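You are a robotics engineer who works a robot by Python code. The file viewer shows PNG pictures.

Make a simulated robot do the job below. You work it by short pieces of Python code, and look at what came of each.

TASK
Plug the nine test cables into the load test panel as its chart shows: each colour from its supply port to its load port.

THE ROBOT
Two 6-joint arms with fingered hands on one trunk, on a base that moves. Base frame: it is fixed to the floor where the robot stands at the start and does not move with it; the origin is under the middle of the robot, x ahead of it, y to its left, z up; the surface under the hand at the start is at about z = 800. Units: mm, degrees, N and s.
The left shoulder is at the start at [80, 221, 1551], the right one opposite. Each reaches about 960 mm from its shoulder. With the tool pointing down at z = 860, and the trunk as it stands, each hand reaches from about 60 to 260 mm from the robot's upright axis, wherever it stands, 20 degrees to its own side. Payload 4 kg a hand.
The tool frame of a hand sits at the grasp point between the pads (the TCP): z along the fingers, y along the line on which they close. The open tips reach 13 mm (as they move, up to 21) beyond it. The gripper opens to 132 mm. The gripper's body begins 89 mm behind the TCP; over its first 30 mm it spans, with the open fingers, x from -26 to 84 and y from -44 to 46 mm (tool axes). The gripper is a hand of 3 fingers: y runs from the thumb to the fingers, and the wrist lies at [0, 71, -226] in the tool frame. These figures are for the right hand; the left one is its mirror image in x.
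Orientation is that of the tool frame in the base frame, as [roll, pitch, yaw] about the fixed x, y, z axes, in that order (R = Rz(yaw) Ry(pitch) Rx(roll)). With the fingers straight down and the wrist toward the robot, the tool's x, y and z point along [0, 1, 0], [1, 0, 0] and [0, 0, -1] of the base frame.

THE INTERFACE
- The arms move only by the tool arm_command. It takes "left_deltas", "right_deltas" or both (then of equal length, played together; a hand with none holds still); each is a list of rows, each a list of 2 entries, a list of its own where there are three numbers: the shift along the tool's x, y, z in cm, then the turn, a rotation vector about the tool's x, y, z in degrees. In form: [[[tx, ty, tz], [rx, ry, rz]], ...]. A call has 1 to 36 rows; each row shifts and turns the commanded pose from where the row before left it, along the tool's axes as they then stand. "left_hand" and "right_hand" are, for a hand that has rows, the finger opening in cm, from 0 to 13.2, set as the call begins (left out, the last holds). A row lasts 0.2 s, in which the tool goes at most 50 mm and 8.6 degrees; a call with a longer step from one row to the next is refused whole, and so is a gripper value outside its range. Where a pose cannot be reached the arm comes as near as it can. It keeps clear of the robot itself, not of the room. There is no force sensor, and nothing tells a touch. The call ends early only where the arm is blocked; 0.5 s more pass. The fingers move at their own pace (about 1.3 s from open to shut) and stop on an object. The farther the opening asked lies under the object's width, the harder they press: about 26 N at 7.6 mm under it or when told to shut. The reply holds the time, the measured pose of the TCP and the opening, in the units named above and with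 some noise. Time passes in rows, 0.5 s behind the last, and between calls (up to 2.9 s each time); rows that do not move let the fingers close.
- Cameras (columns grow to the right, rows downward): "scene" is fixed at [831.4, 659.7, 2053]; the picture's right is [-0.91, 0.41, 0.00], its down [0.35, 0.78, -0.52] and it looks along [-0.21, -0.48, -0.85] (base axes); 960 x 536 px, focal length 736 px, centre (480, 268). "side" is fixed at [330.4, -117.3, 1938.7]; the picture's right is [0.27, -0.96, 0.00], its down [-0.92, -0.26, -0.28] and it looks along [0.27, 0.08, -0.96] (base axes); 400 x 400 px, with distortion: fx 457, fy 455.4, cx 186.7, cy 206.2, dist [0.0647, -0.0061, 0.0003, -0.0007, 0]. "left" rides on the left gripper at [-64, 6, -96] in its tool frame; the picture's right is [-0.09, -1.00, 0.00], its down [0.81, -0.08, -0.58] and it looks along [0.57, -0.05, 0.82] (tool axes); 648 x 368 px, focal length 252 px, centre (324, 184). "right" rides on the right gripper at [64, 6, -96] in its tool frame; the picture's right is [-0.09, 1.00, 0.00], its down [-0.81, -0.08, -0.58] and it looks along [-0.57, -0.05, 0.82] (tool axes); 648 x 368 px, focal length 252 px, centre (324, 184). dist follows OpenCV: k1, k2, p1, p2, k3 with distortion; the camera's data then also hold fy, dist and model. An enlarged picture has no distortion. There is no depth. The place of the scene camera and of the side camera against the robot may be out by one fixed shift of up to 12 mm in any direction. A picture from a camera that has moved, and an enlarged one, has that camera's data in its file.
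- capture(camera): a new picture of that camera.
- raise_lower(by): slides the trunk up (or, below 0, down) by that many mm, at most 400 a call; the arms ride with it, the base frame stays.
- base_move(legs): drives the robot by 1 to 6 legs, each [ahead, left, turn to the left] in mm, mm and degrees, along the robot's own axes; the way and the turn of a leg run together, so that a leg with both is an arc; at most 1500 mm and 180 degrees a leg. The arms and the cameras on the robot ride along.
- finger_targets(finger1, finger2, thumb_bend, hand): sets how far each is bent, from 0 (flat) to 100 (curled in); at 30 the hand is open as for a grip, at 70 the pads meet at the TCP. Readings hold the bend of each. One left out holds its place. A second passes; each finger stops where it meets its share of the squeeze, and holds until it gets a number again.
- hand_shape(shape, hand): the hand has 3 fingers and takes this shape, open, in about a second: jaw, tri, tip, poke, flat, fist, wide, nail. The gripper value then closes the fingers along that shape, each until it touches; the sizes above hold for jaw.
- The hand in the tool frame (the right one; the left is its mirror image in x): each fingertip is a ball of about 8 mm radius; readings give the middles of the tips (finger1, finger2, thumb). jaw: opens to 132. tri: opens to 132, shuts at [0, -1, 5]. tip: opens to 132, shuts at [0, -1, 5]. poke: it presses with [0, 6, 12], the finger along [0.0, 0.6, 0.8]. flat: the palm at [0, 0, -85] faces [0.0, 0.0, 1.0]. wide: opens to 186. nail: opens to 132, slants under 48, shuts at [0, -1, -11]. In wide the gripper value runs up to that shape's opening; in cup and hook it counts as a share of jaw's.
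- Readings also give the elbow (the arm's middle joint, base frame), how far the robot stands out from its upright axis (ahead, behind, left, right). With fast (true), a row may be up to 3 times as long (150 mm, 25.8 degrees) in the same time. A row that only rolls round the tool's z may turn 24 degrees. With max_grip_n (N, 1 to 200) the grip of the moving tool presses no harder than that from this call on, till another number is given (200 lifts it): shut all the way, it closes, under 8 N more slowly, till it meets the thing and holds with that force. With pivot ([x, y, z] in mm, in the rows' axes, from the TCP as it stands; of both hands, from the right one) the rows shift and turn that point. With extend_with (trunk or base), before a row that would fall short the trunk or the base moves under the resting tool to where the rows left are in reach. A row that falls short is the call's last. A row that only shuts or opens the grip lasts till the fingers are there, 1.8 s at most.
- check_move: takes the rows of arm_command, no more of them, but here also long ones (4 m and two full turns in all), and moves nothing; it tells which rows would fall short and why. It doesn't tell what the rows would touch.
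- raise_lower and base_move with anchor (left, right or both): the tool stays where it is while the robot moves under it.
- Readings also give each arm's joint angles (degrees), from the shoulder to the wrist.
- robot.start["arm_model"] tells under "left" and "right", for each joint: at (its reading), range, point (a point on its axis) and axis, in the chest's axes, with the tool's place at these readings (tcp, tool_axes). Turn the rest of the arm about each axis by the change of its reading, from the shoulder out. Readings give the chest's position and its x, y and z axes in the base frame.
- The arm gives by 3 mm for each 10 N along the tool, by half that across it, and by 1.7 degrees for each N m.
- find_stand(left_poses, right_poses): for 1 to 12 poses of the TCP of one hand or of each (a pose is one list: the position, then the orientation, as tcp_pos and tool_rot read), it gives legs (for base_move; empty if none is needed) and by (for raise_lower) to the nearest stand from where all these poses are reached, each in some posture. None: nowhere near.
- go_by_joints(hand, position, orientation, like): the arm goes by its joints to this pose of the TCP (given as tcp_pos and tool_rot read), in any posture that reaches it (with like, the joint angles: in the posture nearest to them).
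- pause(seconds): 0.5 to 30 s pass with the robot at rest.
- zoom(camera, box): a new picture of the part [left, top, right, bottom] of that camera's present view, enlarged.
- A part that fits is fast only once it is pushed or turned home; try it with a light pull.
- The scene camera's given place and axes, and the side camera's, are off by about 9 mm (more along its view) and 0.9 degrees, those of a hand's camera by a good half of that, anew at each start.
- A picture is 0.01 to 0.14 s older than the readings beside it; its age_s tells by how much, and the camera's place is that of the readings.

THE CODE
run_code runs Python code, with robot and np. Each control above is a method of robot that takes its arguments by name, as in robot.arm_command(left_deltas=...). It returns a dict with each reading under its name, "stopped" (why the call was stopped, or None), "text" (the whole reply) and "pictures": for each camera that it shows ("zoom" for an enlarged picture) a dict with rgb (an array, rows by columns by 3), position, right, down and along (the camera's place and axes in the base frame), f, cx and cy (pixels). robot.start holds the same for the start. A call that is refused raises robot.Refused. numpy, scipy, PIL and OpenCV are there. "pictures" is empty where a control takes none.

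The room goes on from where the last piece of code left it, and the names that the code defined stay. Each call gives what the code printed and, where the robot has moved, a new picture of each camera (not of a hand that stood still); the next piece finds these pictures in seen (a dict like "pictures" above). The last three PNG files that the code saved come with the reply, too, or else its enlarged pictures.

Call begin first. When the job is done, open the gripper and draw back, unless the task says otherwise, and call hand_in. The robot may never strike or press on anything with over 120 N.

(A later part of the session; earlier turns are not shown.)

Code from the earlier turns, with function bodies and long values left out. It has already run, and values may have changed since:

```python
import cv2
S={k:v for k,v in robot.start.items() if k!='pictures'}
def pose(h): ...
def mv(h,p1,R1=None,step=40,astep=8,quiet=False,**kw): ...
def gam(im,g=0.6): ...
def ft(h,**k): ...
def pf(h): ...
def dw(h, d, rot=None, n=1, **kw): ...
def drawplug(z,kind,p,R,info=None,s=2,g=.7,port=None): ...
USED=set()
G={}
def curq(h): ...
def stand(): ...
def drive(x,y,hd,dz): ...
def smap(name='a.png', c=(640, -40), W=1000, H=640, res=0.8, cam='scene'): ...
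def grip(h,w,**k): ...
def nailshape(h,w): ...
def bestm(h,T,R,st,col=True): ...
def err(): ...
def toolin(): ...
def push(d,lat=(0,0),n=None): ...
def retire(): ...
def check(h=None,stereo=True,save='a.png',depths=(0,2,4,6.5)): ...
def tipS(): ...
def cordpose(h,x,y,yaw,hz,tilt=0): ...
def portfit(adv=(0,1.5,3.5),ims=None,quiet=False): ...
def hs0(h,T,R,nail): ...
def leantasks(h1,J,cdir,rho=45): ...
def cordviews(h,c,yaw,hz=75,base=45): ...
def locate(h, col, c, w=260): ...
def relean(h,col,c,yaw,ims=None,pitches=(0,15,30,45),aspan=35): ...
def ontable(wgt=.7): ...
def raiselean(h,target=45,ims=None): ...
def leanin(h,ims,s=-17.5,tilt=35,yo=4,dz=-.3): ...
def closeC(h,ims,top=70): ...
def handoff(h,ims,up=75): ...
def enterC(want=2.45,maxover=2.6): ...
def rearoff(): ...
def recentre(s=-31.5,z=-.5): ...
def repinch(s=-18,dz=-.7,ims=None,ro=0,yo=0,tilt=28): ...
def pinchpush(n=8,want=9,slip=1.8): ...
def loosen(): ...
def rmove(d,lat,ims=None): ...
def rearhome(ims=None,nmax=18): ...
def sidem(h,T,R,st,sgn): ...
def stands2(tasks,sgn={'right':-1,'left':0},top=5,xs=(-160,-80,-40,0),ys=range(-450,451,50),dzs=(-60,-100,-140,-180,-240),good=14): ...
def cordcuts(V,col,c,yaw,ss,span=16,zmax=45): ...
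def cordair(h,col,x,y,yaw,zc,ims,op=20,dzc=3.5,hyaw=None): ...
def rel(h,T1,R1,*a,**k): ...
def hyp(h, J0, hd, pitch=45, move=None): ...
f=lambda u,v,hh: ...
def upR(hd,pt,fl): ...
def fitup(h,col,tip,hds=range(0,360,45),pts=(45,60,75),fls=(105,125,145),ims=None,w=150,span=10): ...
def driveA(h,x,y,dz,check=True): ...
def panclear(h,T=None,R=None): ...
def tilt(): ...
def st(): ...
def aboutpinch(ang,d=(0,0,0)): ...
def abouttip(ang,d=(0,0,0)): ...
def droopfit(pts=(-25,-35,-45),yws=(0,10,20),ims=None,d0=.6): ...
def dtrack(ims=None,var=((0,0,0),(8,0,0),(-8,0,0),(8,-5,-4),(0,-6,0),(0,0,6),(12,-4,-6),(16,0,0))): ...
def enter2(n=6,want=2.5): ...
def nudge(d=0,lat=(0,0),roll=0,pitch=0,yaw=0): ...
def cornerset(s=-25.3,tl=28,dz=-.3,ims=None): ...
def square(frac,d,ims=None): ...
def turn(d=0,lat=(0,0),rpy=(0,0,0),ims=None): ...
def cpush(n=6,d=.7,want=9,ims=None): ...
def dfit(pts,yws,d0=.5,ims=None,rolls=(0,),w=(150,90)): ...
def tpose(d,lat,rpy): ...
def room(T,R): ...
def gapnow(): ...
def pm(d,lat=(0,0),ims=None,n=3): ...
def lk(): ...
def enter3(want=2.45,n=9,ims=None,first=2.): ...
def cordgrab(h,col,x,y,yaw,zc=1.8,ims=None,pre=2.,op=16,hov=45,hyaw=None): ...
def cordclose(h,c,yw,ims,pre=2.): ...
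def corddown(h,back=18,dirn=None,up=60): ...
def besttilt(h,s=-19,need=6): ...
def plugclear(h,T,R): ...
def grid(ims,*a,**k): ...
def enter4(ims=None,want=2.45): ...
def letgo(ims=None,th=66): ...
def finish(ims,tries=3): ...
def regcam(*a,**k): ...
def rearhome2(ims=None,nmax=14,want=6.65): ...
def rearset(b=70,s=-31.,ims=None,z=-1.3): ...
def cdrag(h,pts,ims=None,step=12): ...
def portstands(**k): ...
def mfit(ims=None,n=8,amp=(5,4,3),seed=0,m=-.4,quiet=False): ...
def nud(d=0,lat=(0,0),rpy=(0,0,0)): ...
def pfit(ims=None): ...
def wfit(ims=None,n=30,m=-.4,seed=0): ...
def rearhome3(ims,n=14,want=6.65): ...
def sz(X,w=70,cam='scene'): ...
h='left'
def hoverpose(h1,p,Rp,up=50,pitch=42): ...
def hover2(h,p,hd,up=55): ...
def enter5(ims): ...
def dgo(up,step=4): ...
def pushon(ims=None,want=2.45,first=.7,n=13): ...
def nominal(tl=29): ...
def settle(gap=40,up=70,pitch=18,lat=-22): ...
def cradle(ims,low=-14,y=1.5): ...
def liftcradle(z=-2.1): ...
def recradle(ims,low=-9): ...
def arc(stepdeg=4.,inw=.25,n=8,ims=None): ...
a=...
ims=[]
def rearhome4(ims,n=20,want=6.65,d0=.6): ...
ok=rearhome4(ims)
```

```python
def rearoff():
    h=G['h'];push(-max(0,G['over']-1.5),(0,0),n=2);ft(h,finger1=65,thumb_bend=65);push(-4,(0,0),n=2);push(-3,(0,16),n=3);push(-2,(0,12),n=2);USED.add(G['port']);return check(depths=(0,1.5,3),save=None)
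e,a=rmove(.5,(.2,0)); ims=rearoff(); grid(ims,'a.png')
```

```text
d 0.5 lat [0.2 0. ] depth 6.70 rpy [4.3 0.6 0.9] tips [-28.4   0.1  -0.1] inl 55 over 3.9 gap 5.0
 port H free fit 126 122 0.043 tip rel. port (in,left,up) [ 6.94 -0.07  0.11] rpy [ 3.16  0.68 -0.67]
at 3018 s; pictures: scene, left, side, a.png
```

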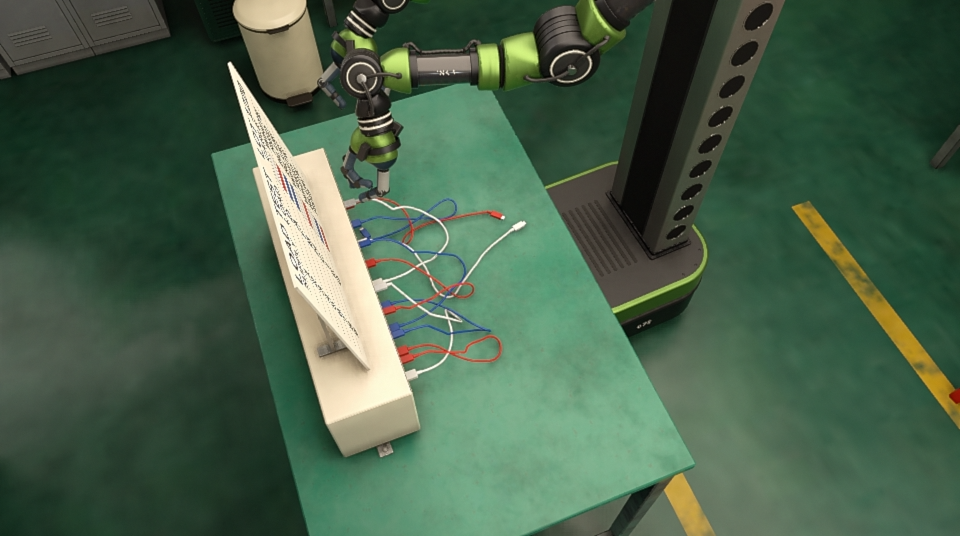

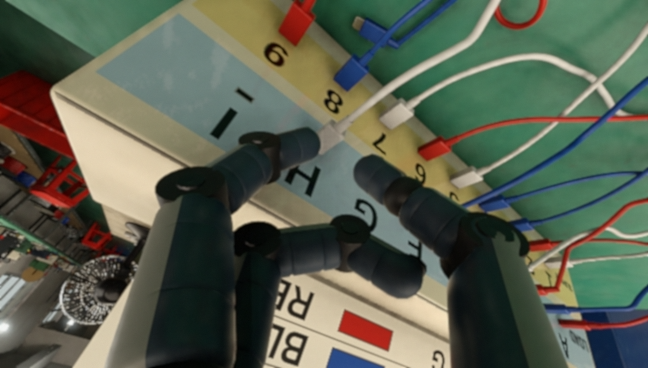

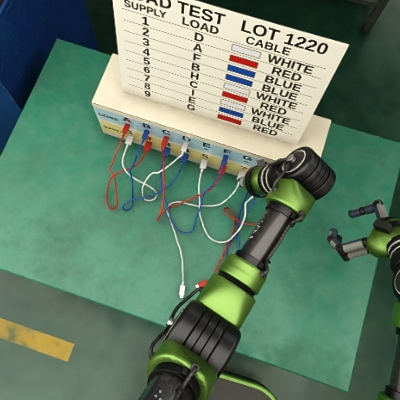

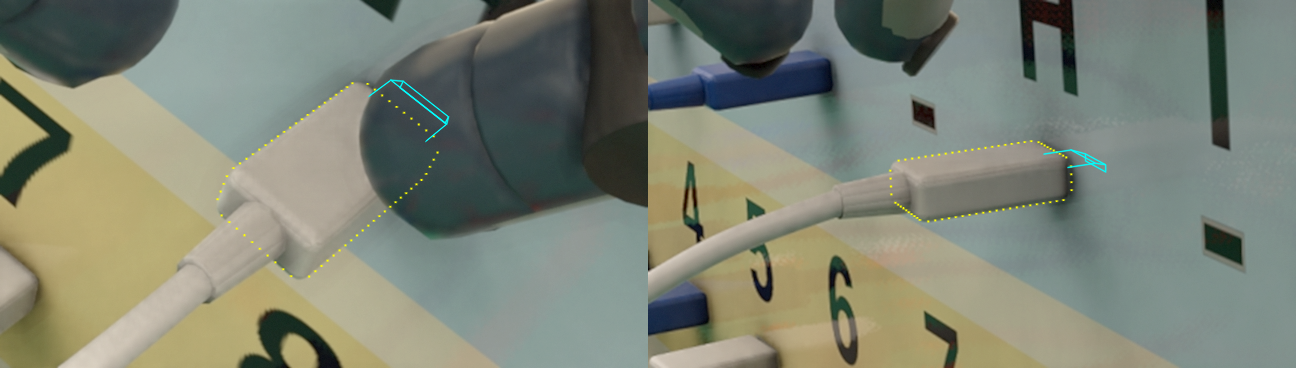

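```python
dw('left',[-40,0,30],n=3);retire()
T,R=pose('left');mv('left',T+[-20,140,20],R,quiet=True)
smap('b.png',(560,-140),640,480,.5)
```

```text
at 3028 s; pictures: scene, right, left, side, b.png
```

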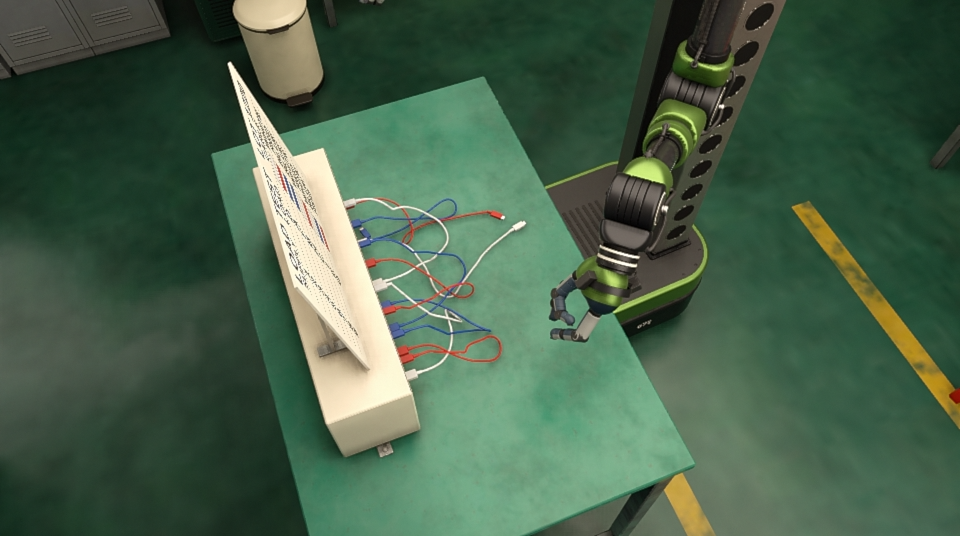

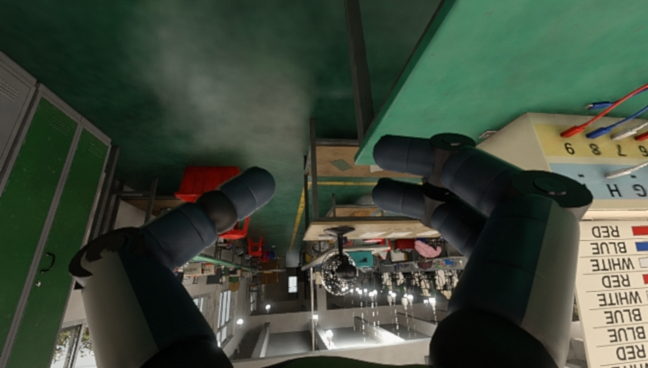

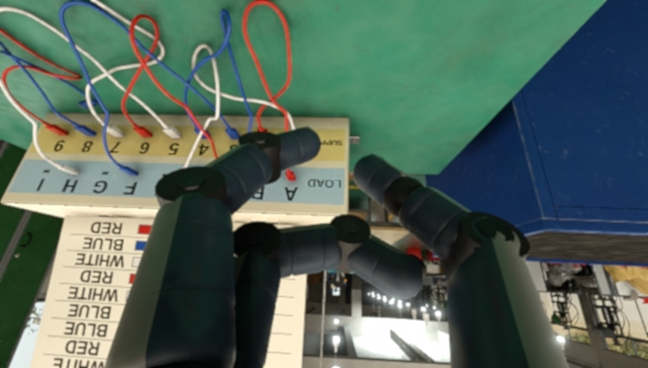

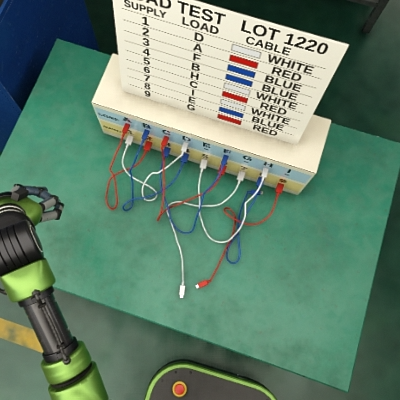

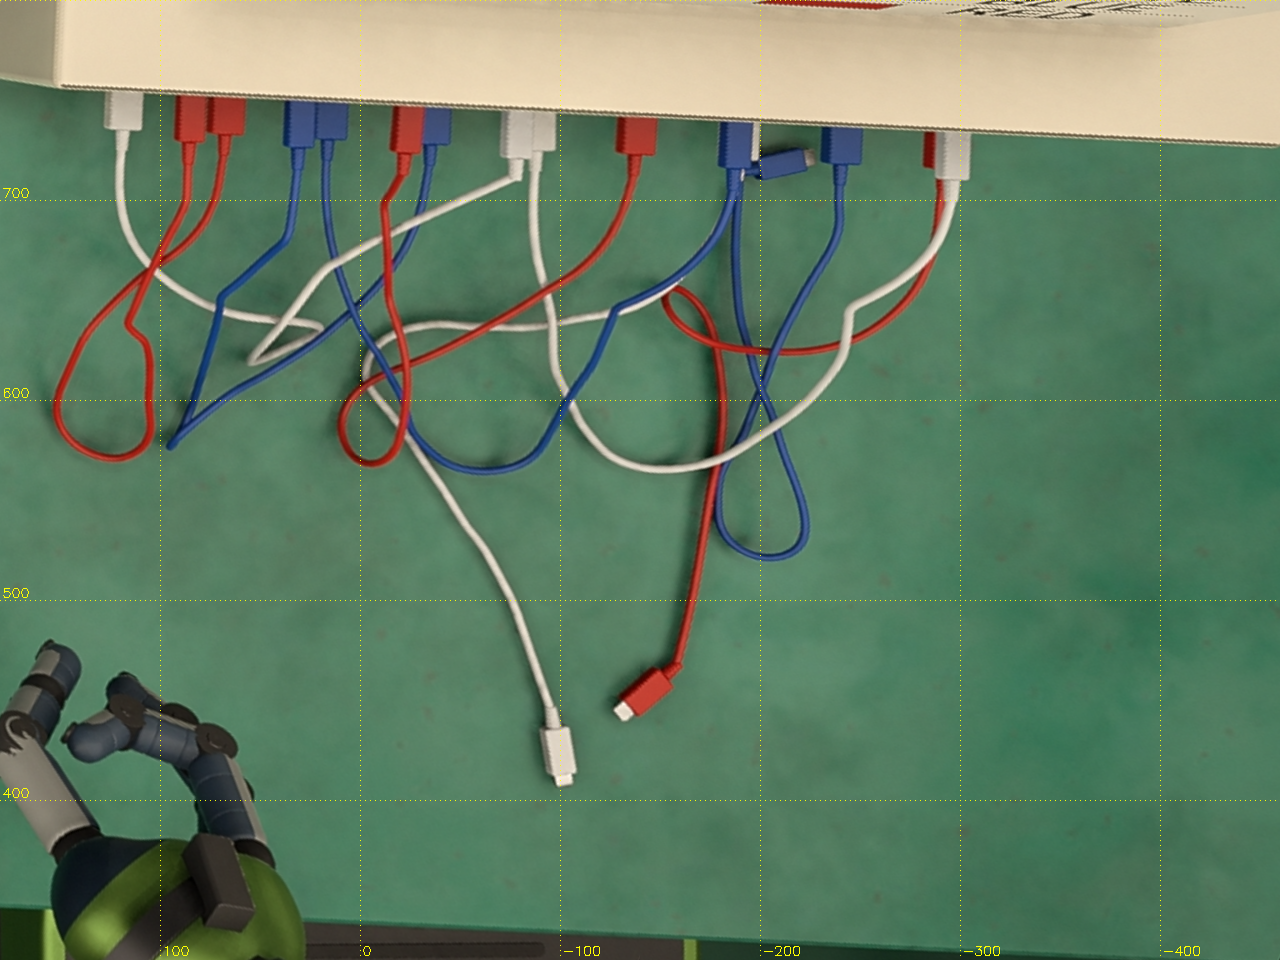

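```python
tasks=[('right',*cordpose('right',497,-170,170,z)) for z in(8,70)]+[('right',*cordpose('right',450,-300,185,12))]+[('right',*cordpose('right',545,-300,185,z)) for z in(10,60)]+leantasks('left',(470,-270),152,30)
sts=stands2(tasks,{'right':1,'left':0},top=4,xs=(-80,-40,0),ys=range(-450,-149,50),dzs=(-60,-80,-120),good=25);print(sts)
drive(*sts[0][0])
h='right';G['h']=h;nailshape(h,14)
V=cordviews(h,(500,-170),170,85,35)
P=cordcuts(V,'red',(468,-163),170,range(0,-101,-10),span=12)
grid([gam(z['rgb'])[::-1,::-1] for z in V],'a.png')
```

```text
[((0, -300, 0, -80), 29), ((0, -300, 0, -60), 26), ((0, -300, 0, -120), 28), ((0, -250, 0, -80), 25)]
 stand [   2.4 -297.     0.1  -79.9]
  s -20 [ 489.1 -158.5    2.4]
  s -30 [ 498.8 -161.1    6.8]
  s -40 [ 508.6 -163.2    7.2]
  s -50 [ 518.4 -164.9    7.6]
  s -60 [ 528.3 -166.3    7.6]
  s -70 [ 538.3 -167.5    7.2]
  s -80 [ 548.1 -169.2    8. ]
  s -90 [ 558.  -170.9    7.2]
at 3040 s; pictures: scene, right, side, a.png
```

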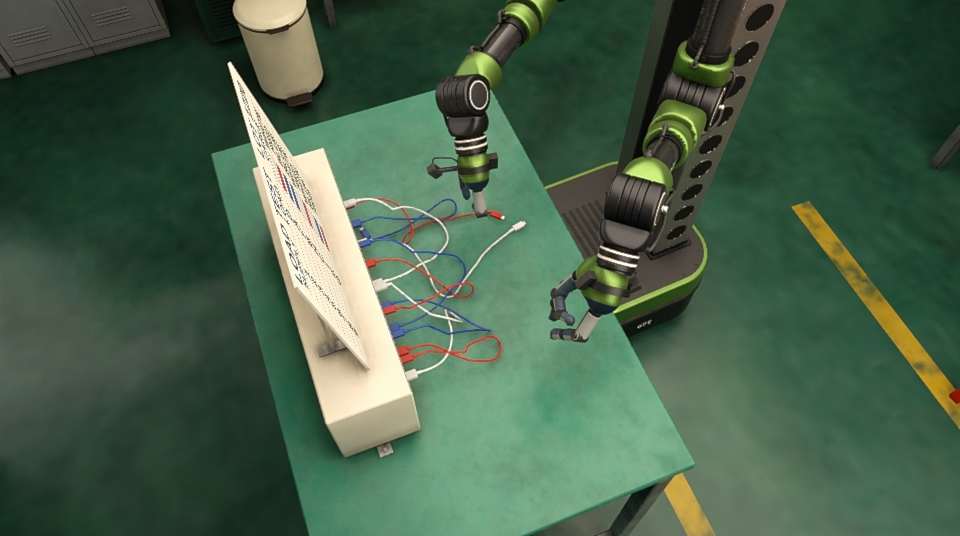

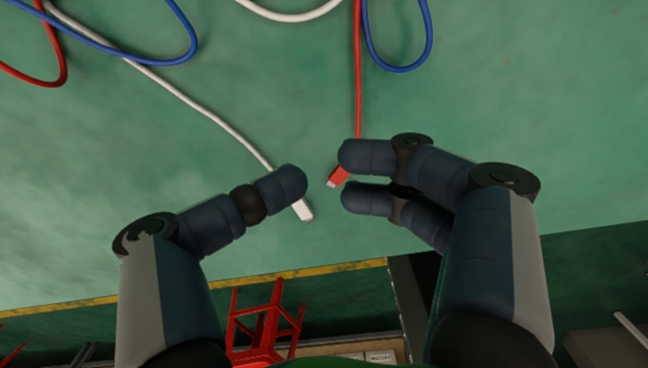

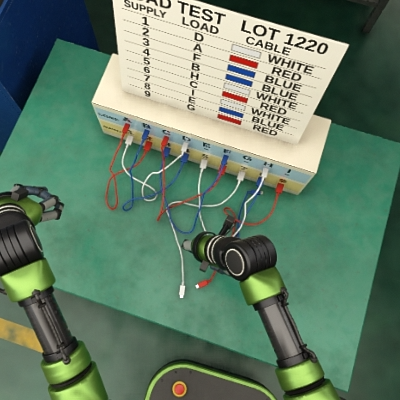

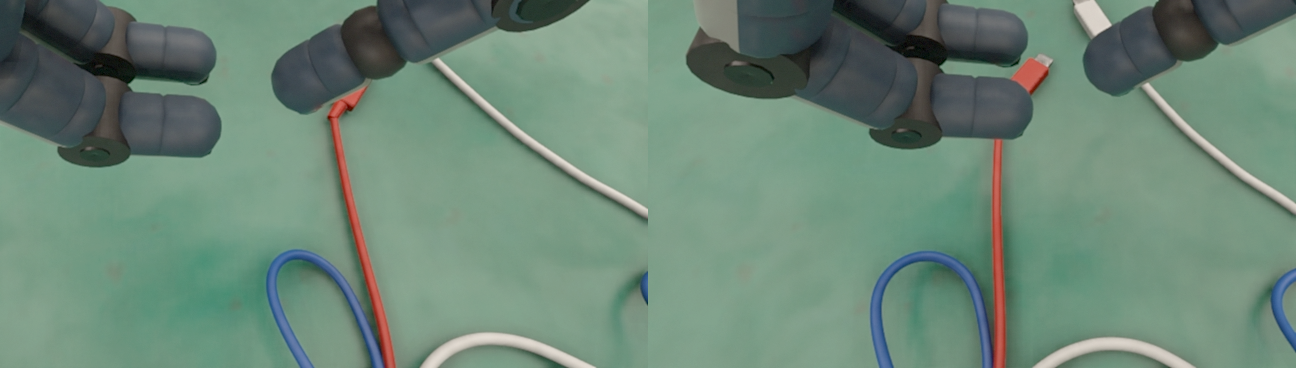

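```python
ims=[];c,yw=cordair('right','red',499,-161.2,168,6.5,ims,dzc=1.,op=15)
cdrag('right',[(495,-161,170,15),(470,-175,175,15),(452,-235,180,14),(445,-295,185,13)],ims,step=10)
grid(ims,'a.png');smap('b.png',(560,-220),500,440,.5)
```

```text
(stale pose renewed)
 cord [ 499.1 -160.7  807.5] yaw 168.1 n 15 dia 3.2
 hz 9.61369457447006
[75.0, 76.0, 62.0] [[11.2, 5.0, -10.2], [-11.3, 4.0, -9.0], [-0.3, -6.3, -9.5]] 0.0 nail
at 3051 s; pictures: scene, right, side, a.png, b.png
```

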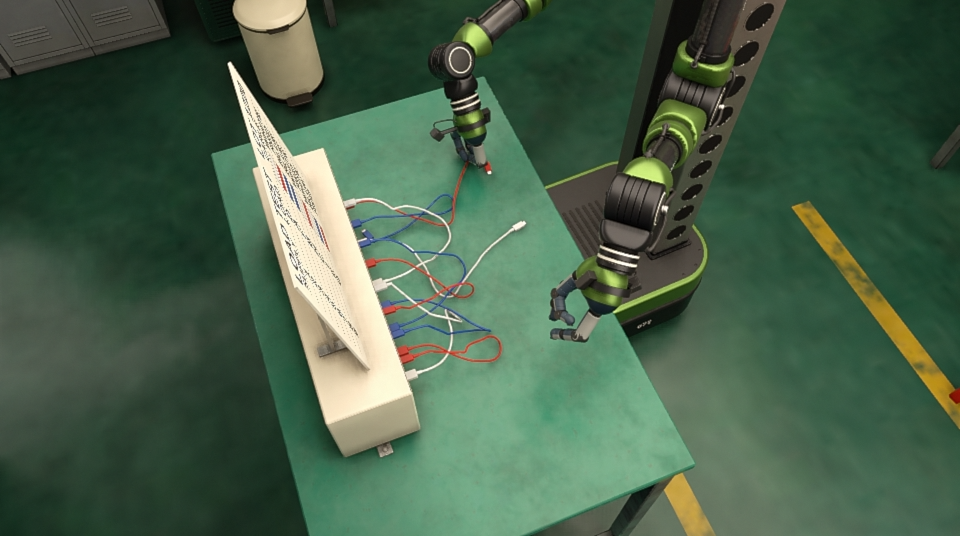

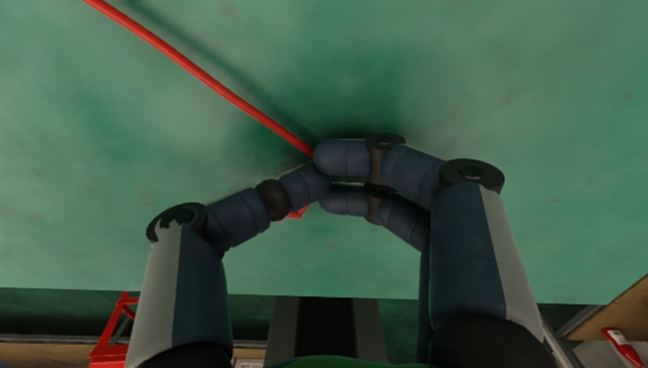

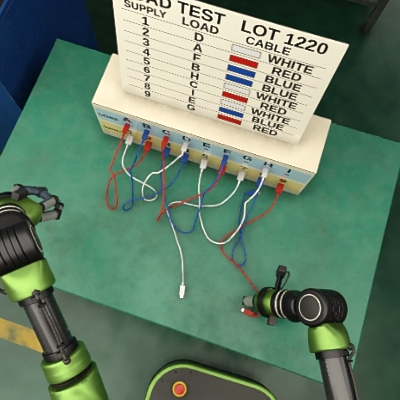

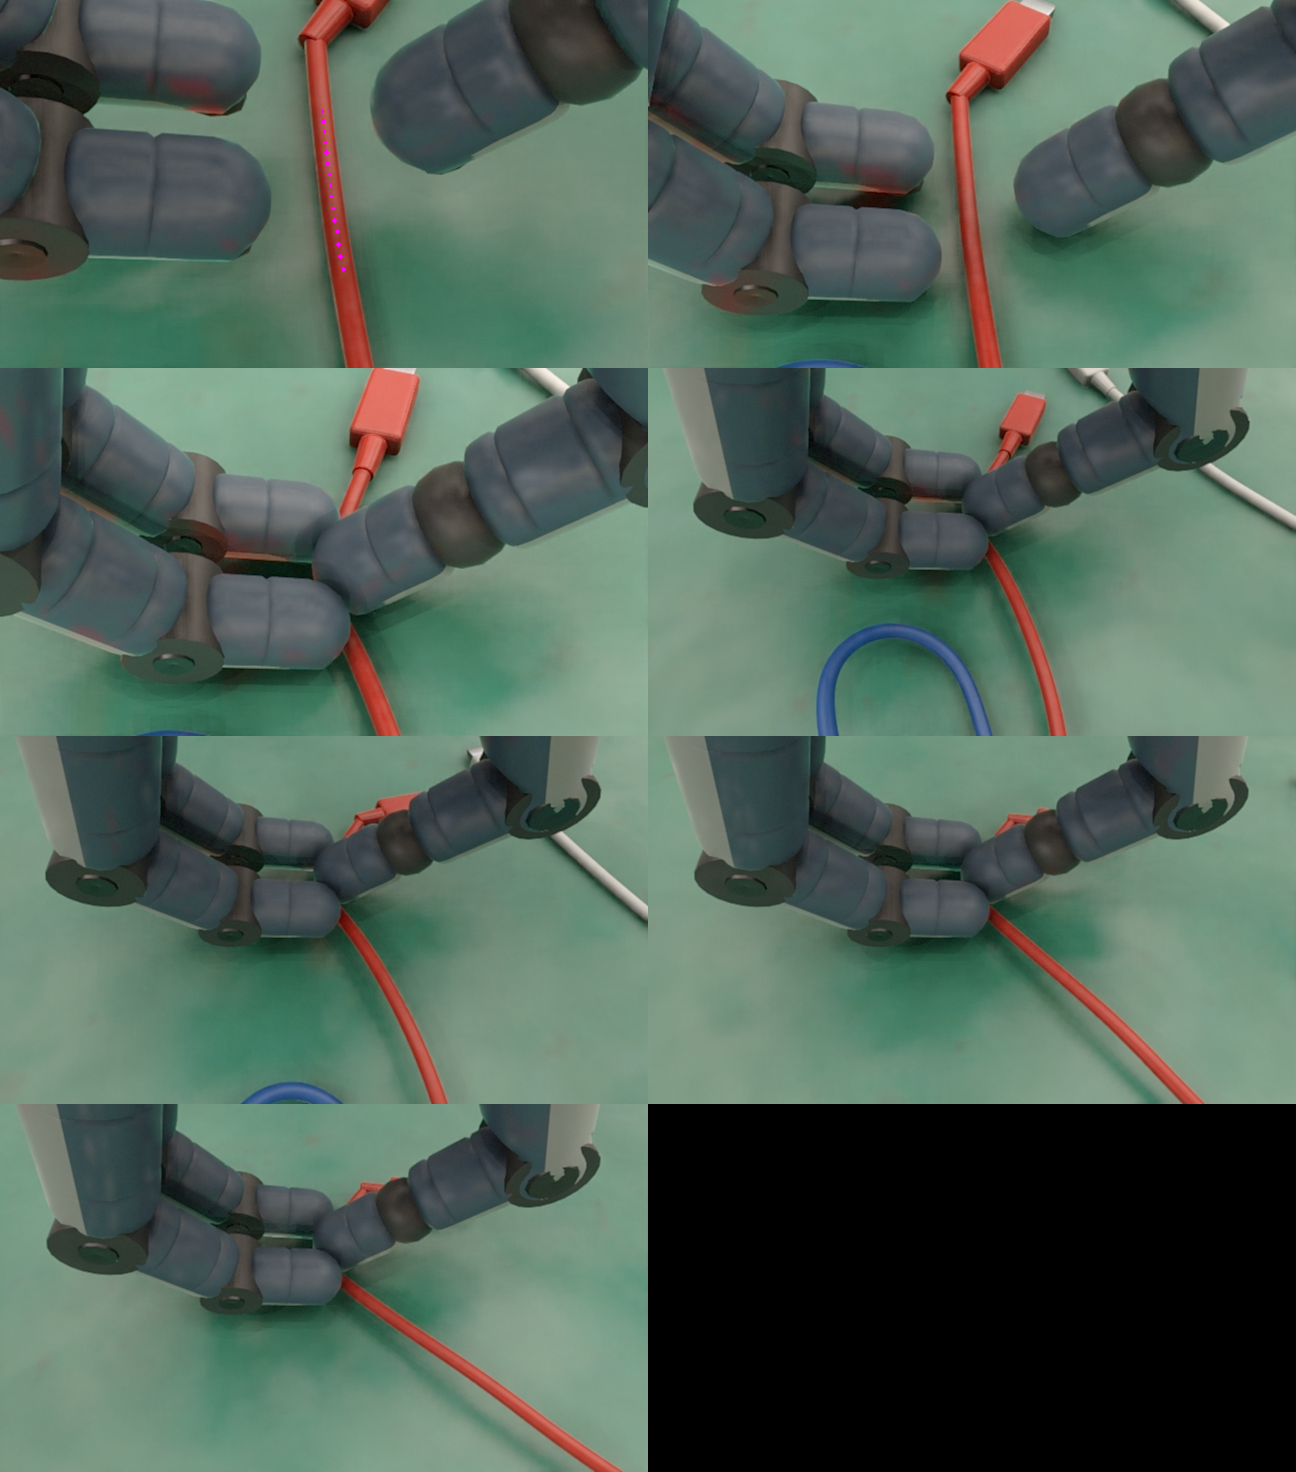

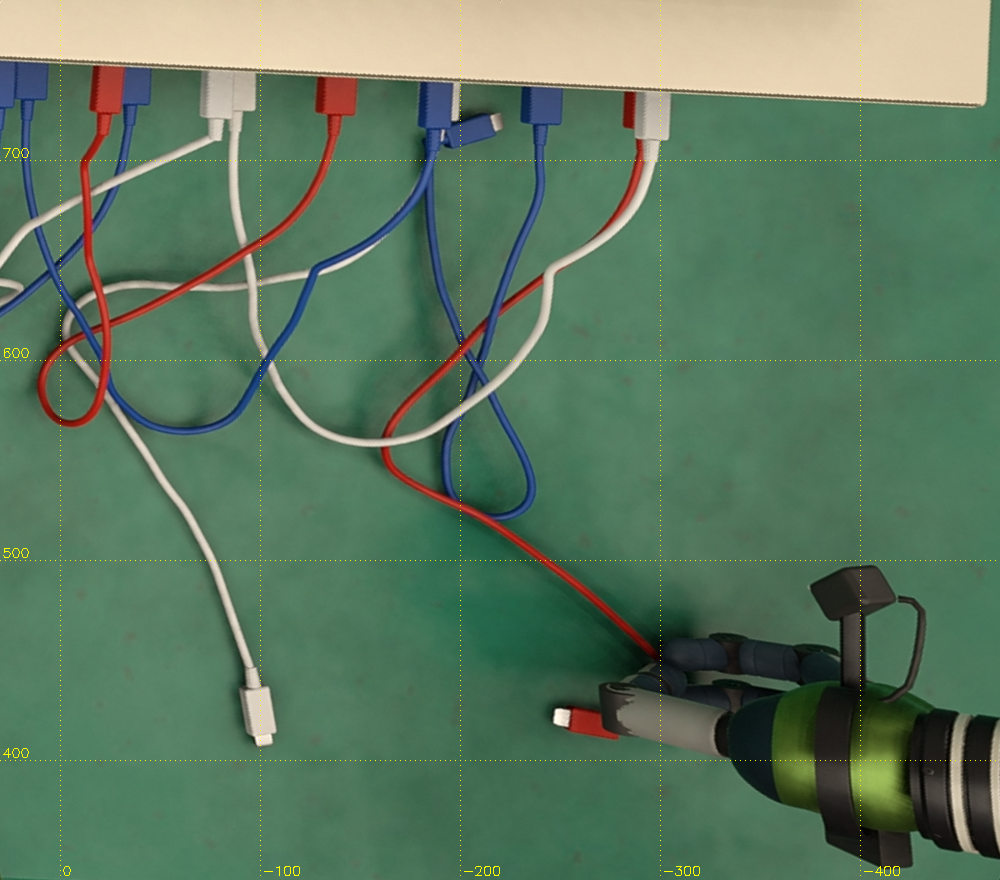

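```python
ims=[]
cdrag('right',[(420,-275,170,13),(390,-245,160,12.5)],None,step=9);ims.append(cv2.resize(sz([390,-230,810],45),(648,368)))
cdrag('right',[(400,-262,158,11.5),(425,-272,158,11.5),(455,-272,160,11.5)],None,step=8);ims.append(cv2.resize(sz([430,-250,810],45),(648,368)))
ims.append(cv2.resize(sz([620,-215,815],30,'side'),(648,368)));ims.append(cv2.resize(sz([620,-215,815],40),(648,368)))
grid(ims,'a.png');smap('b.png',(560,-220),500,440,.5)
```

```text
at 3058 s; pictures: scene, right, side, a.png, b.png
```

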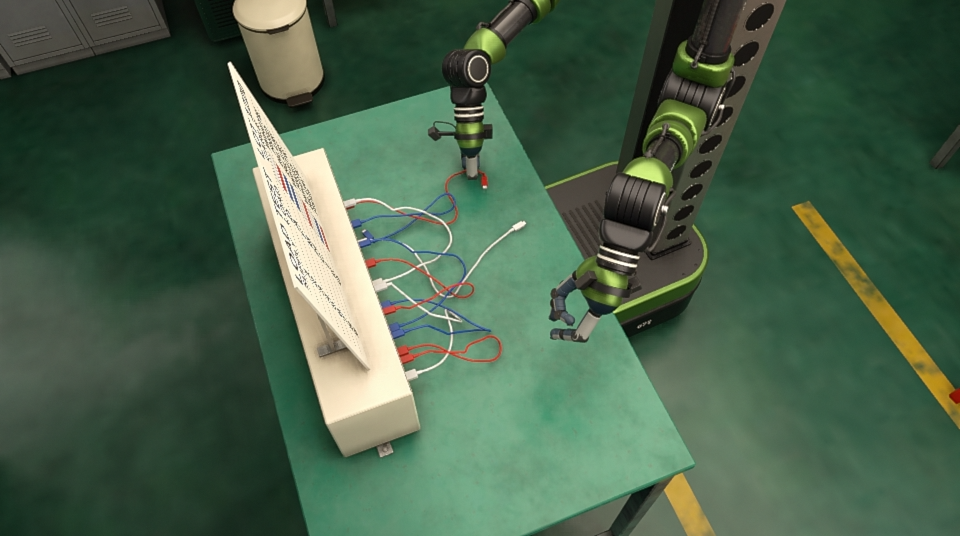

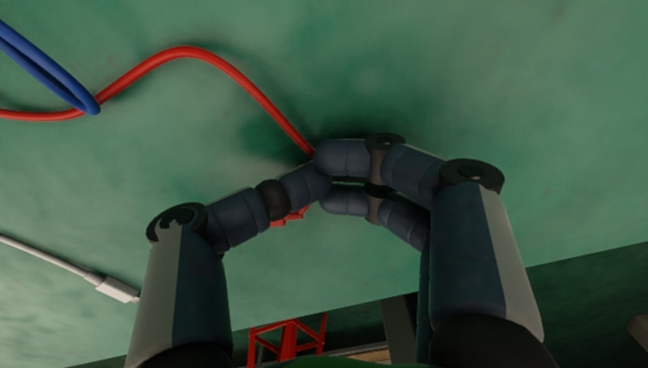

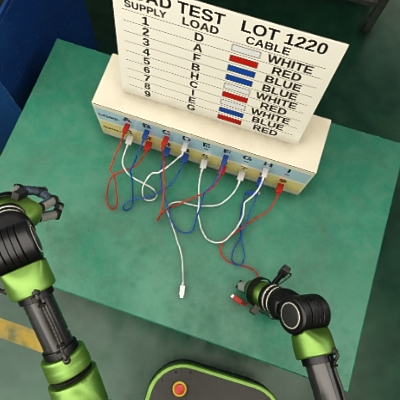

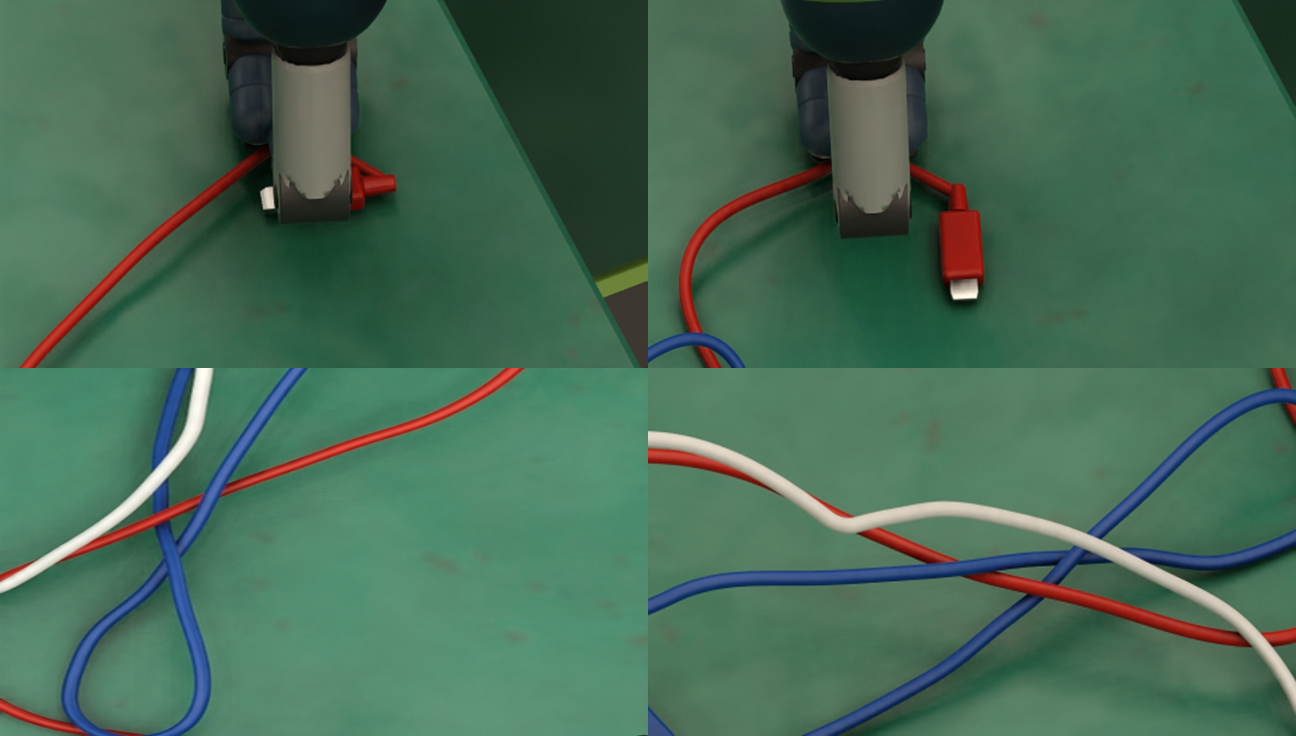

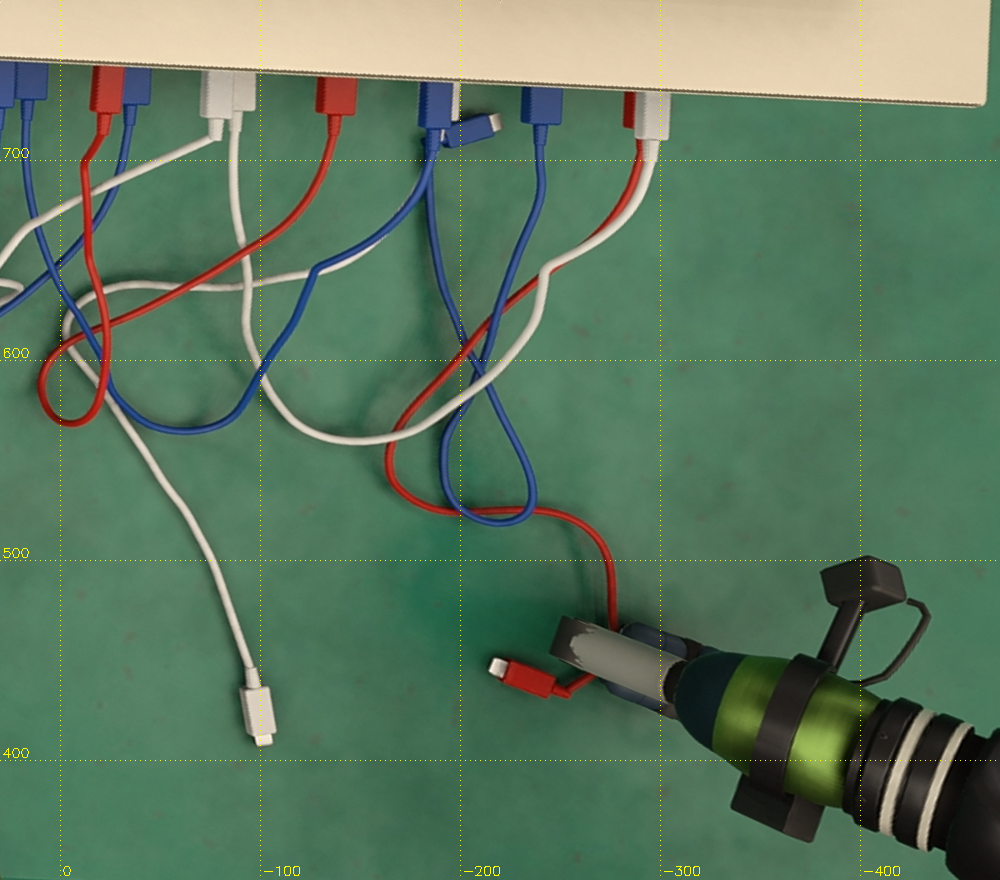

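```python
ims=[]
cdrag('right',[(445,-322,160,11),(463,-340,160,11),(486,-336,160,11),(499,-318,160,11)],None,step=7);ims.append(cv2.resize(sz([475,-300,810],45),(648,368)));ims.append(cv2.resize(sz([475,-300,810],35,'side'),(648,368)))
grid(ims,'a.png');smap('b.png',(560,-260),400,400,.5)
```

```text
at 3064 s; pictures: scene, right, side, a.png, b.png
```

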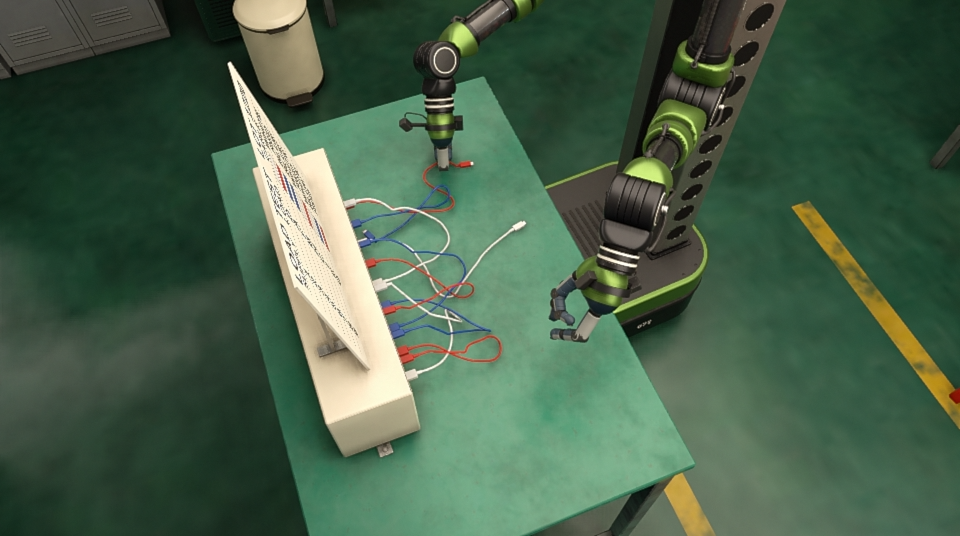

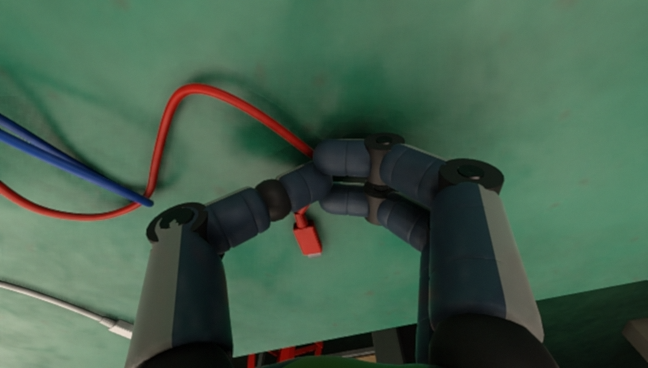

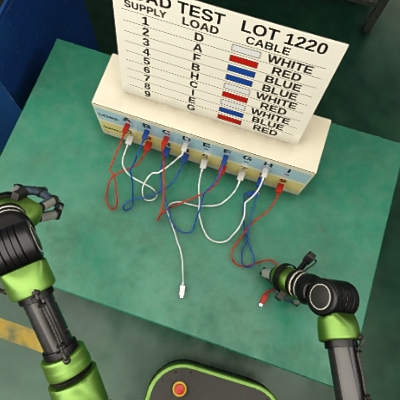

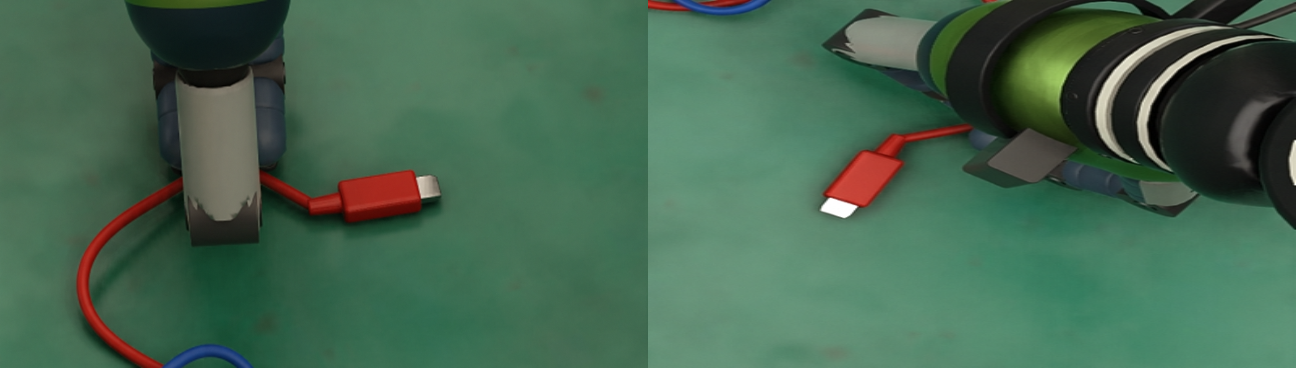

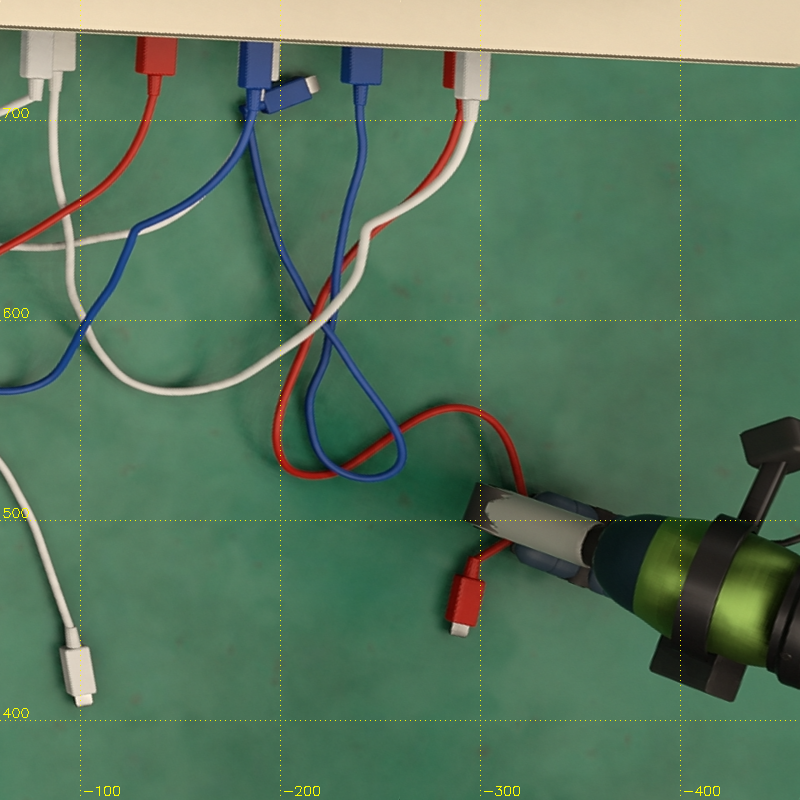

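```python
h='right';grip(h,18,max_grip_n=200);dw(h,[0,0,60],n=4)
V=cordviews(h,(520,-312),200,80,35)
P=cordcuts(V,'red',(497,-318),200,range(0,-71,-8),span=25)
grid([gam(z['rgb'])[::-1,::-1] for z in V],'a.png')
```

```text
s -16 [ 513.1 -315.5    6.8]
  s -24 [ 519.  -308.3    6.4]
  s -32 [ 525.  -301.3    6.8]
  s -40 [ 530.3 -292.7    6. ]
  s -48 [ 533.6 -278.1    7.2]
at 3070 s; pictures: scene, right, side, a.png
```

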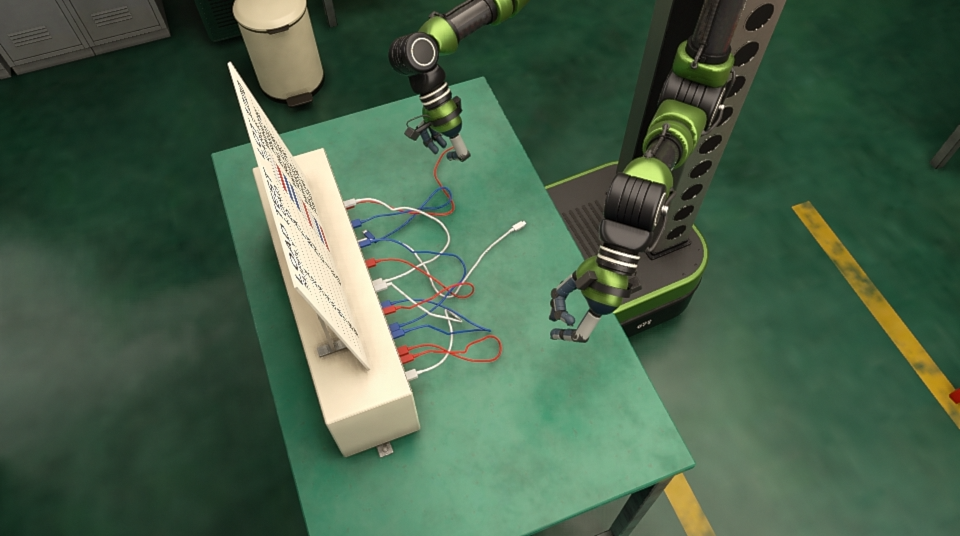

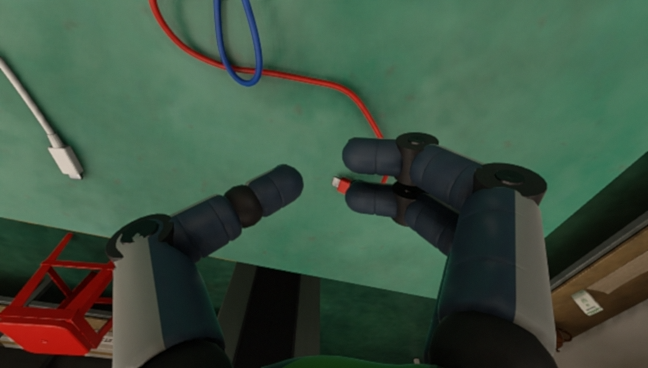

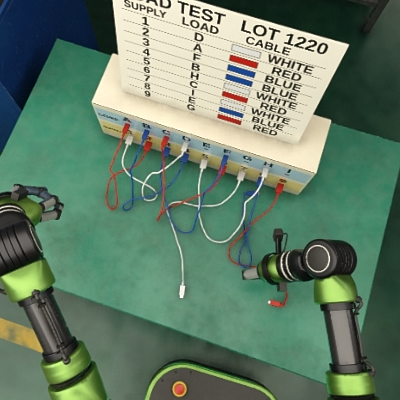

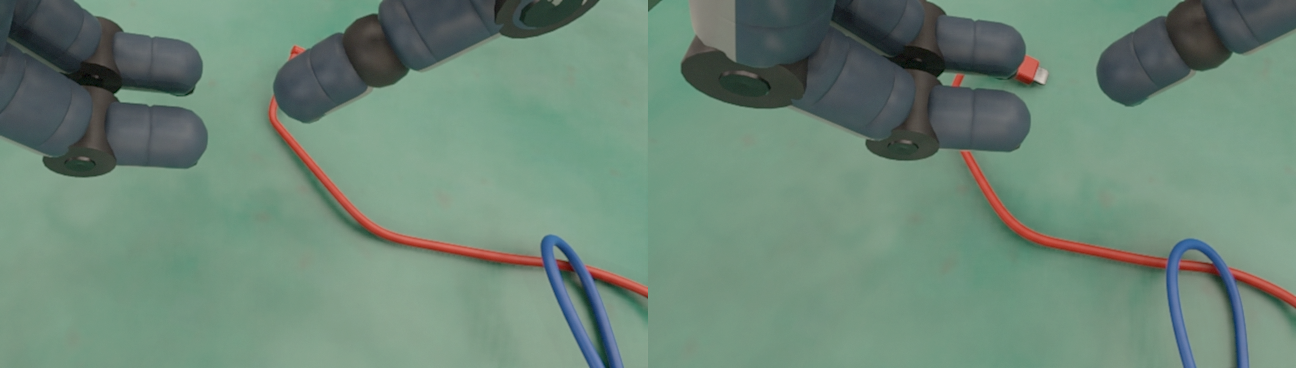

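```python
print([round(bestm('right',*cordpose('right',520,-307,230,z),tuple(stand()))) for z in(10,50)],np.round(curq('right')))
ims=[];c,yw=cordair('right','red',520,-307,230,6.5,ims,dzc=1.,op=15);dw('right',[0,0,4],n=2)
grid(ims,'a.png');smap('b.png',(520,-280),400,360,.5)
```

```text
[18, 11] [-20.  15.   0.  77.  40. -91.  92.]
 (stale pose renewed)
 cord [ 519.7 -306.7  807.5] yaw 231.0 n 15 dia 3.2
 hz 9.529112188966906
[75.0, 76.0, 61.0] [[12.1, 4.6, -8.6], [-11.5, 4.1, -9.2], [-0.1, -7.8, -9.4]] 0.0 nail
at 3078 s; pictures: scene, right, side, a.png, b.png
```

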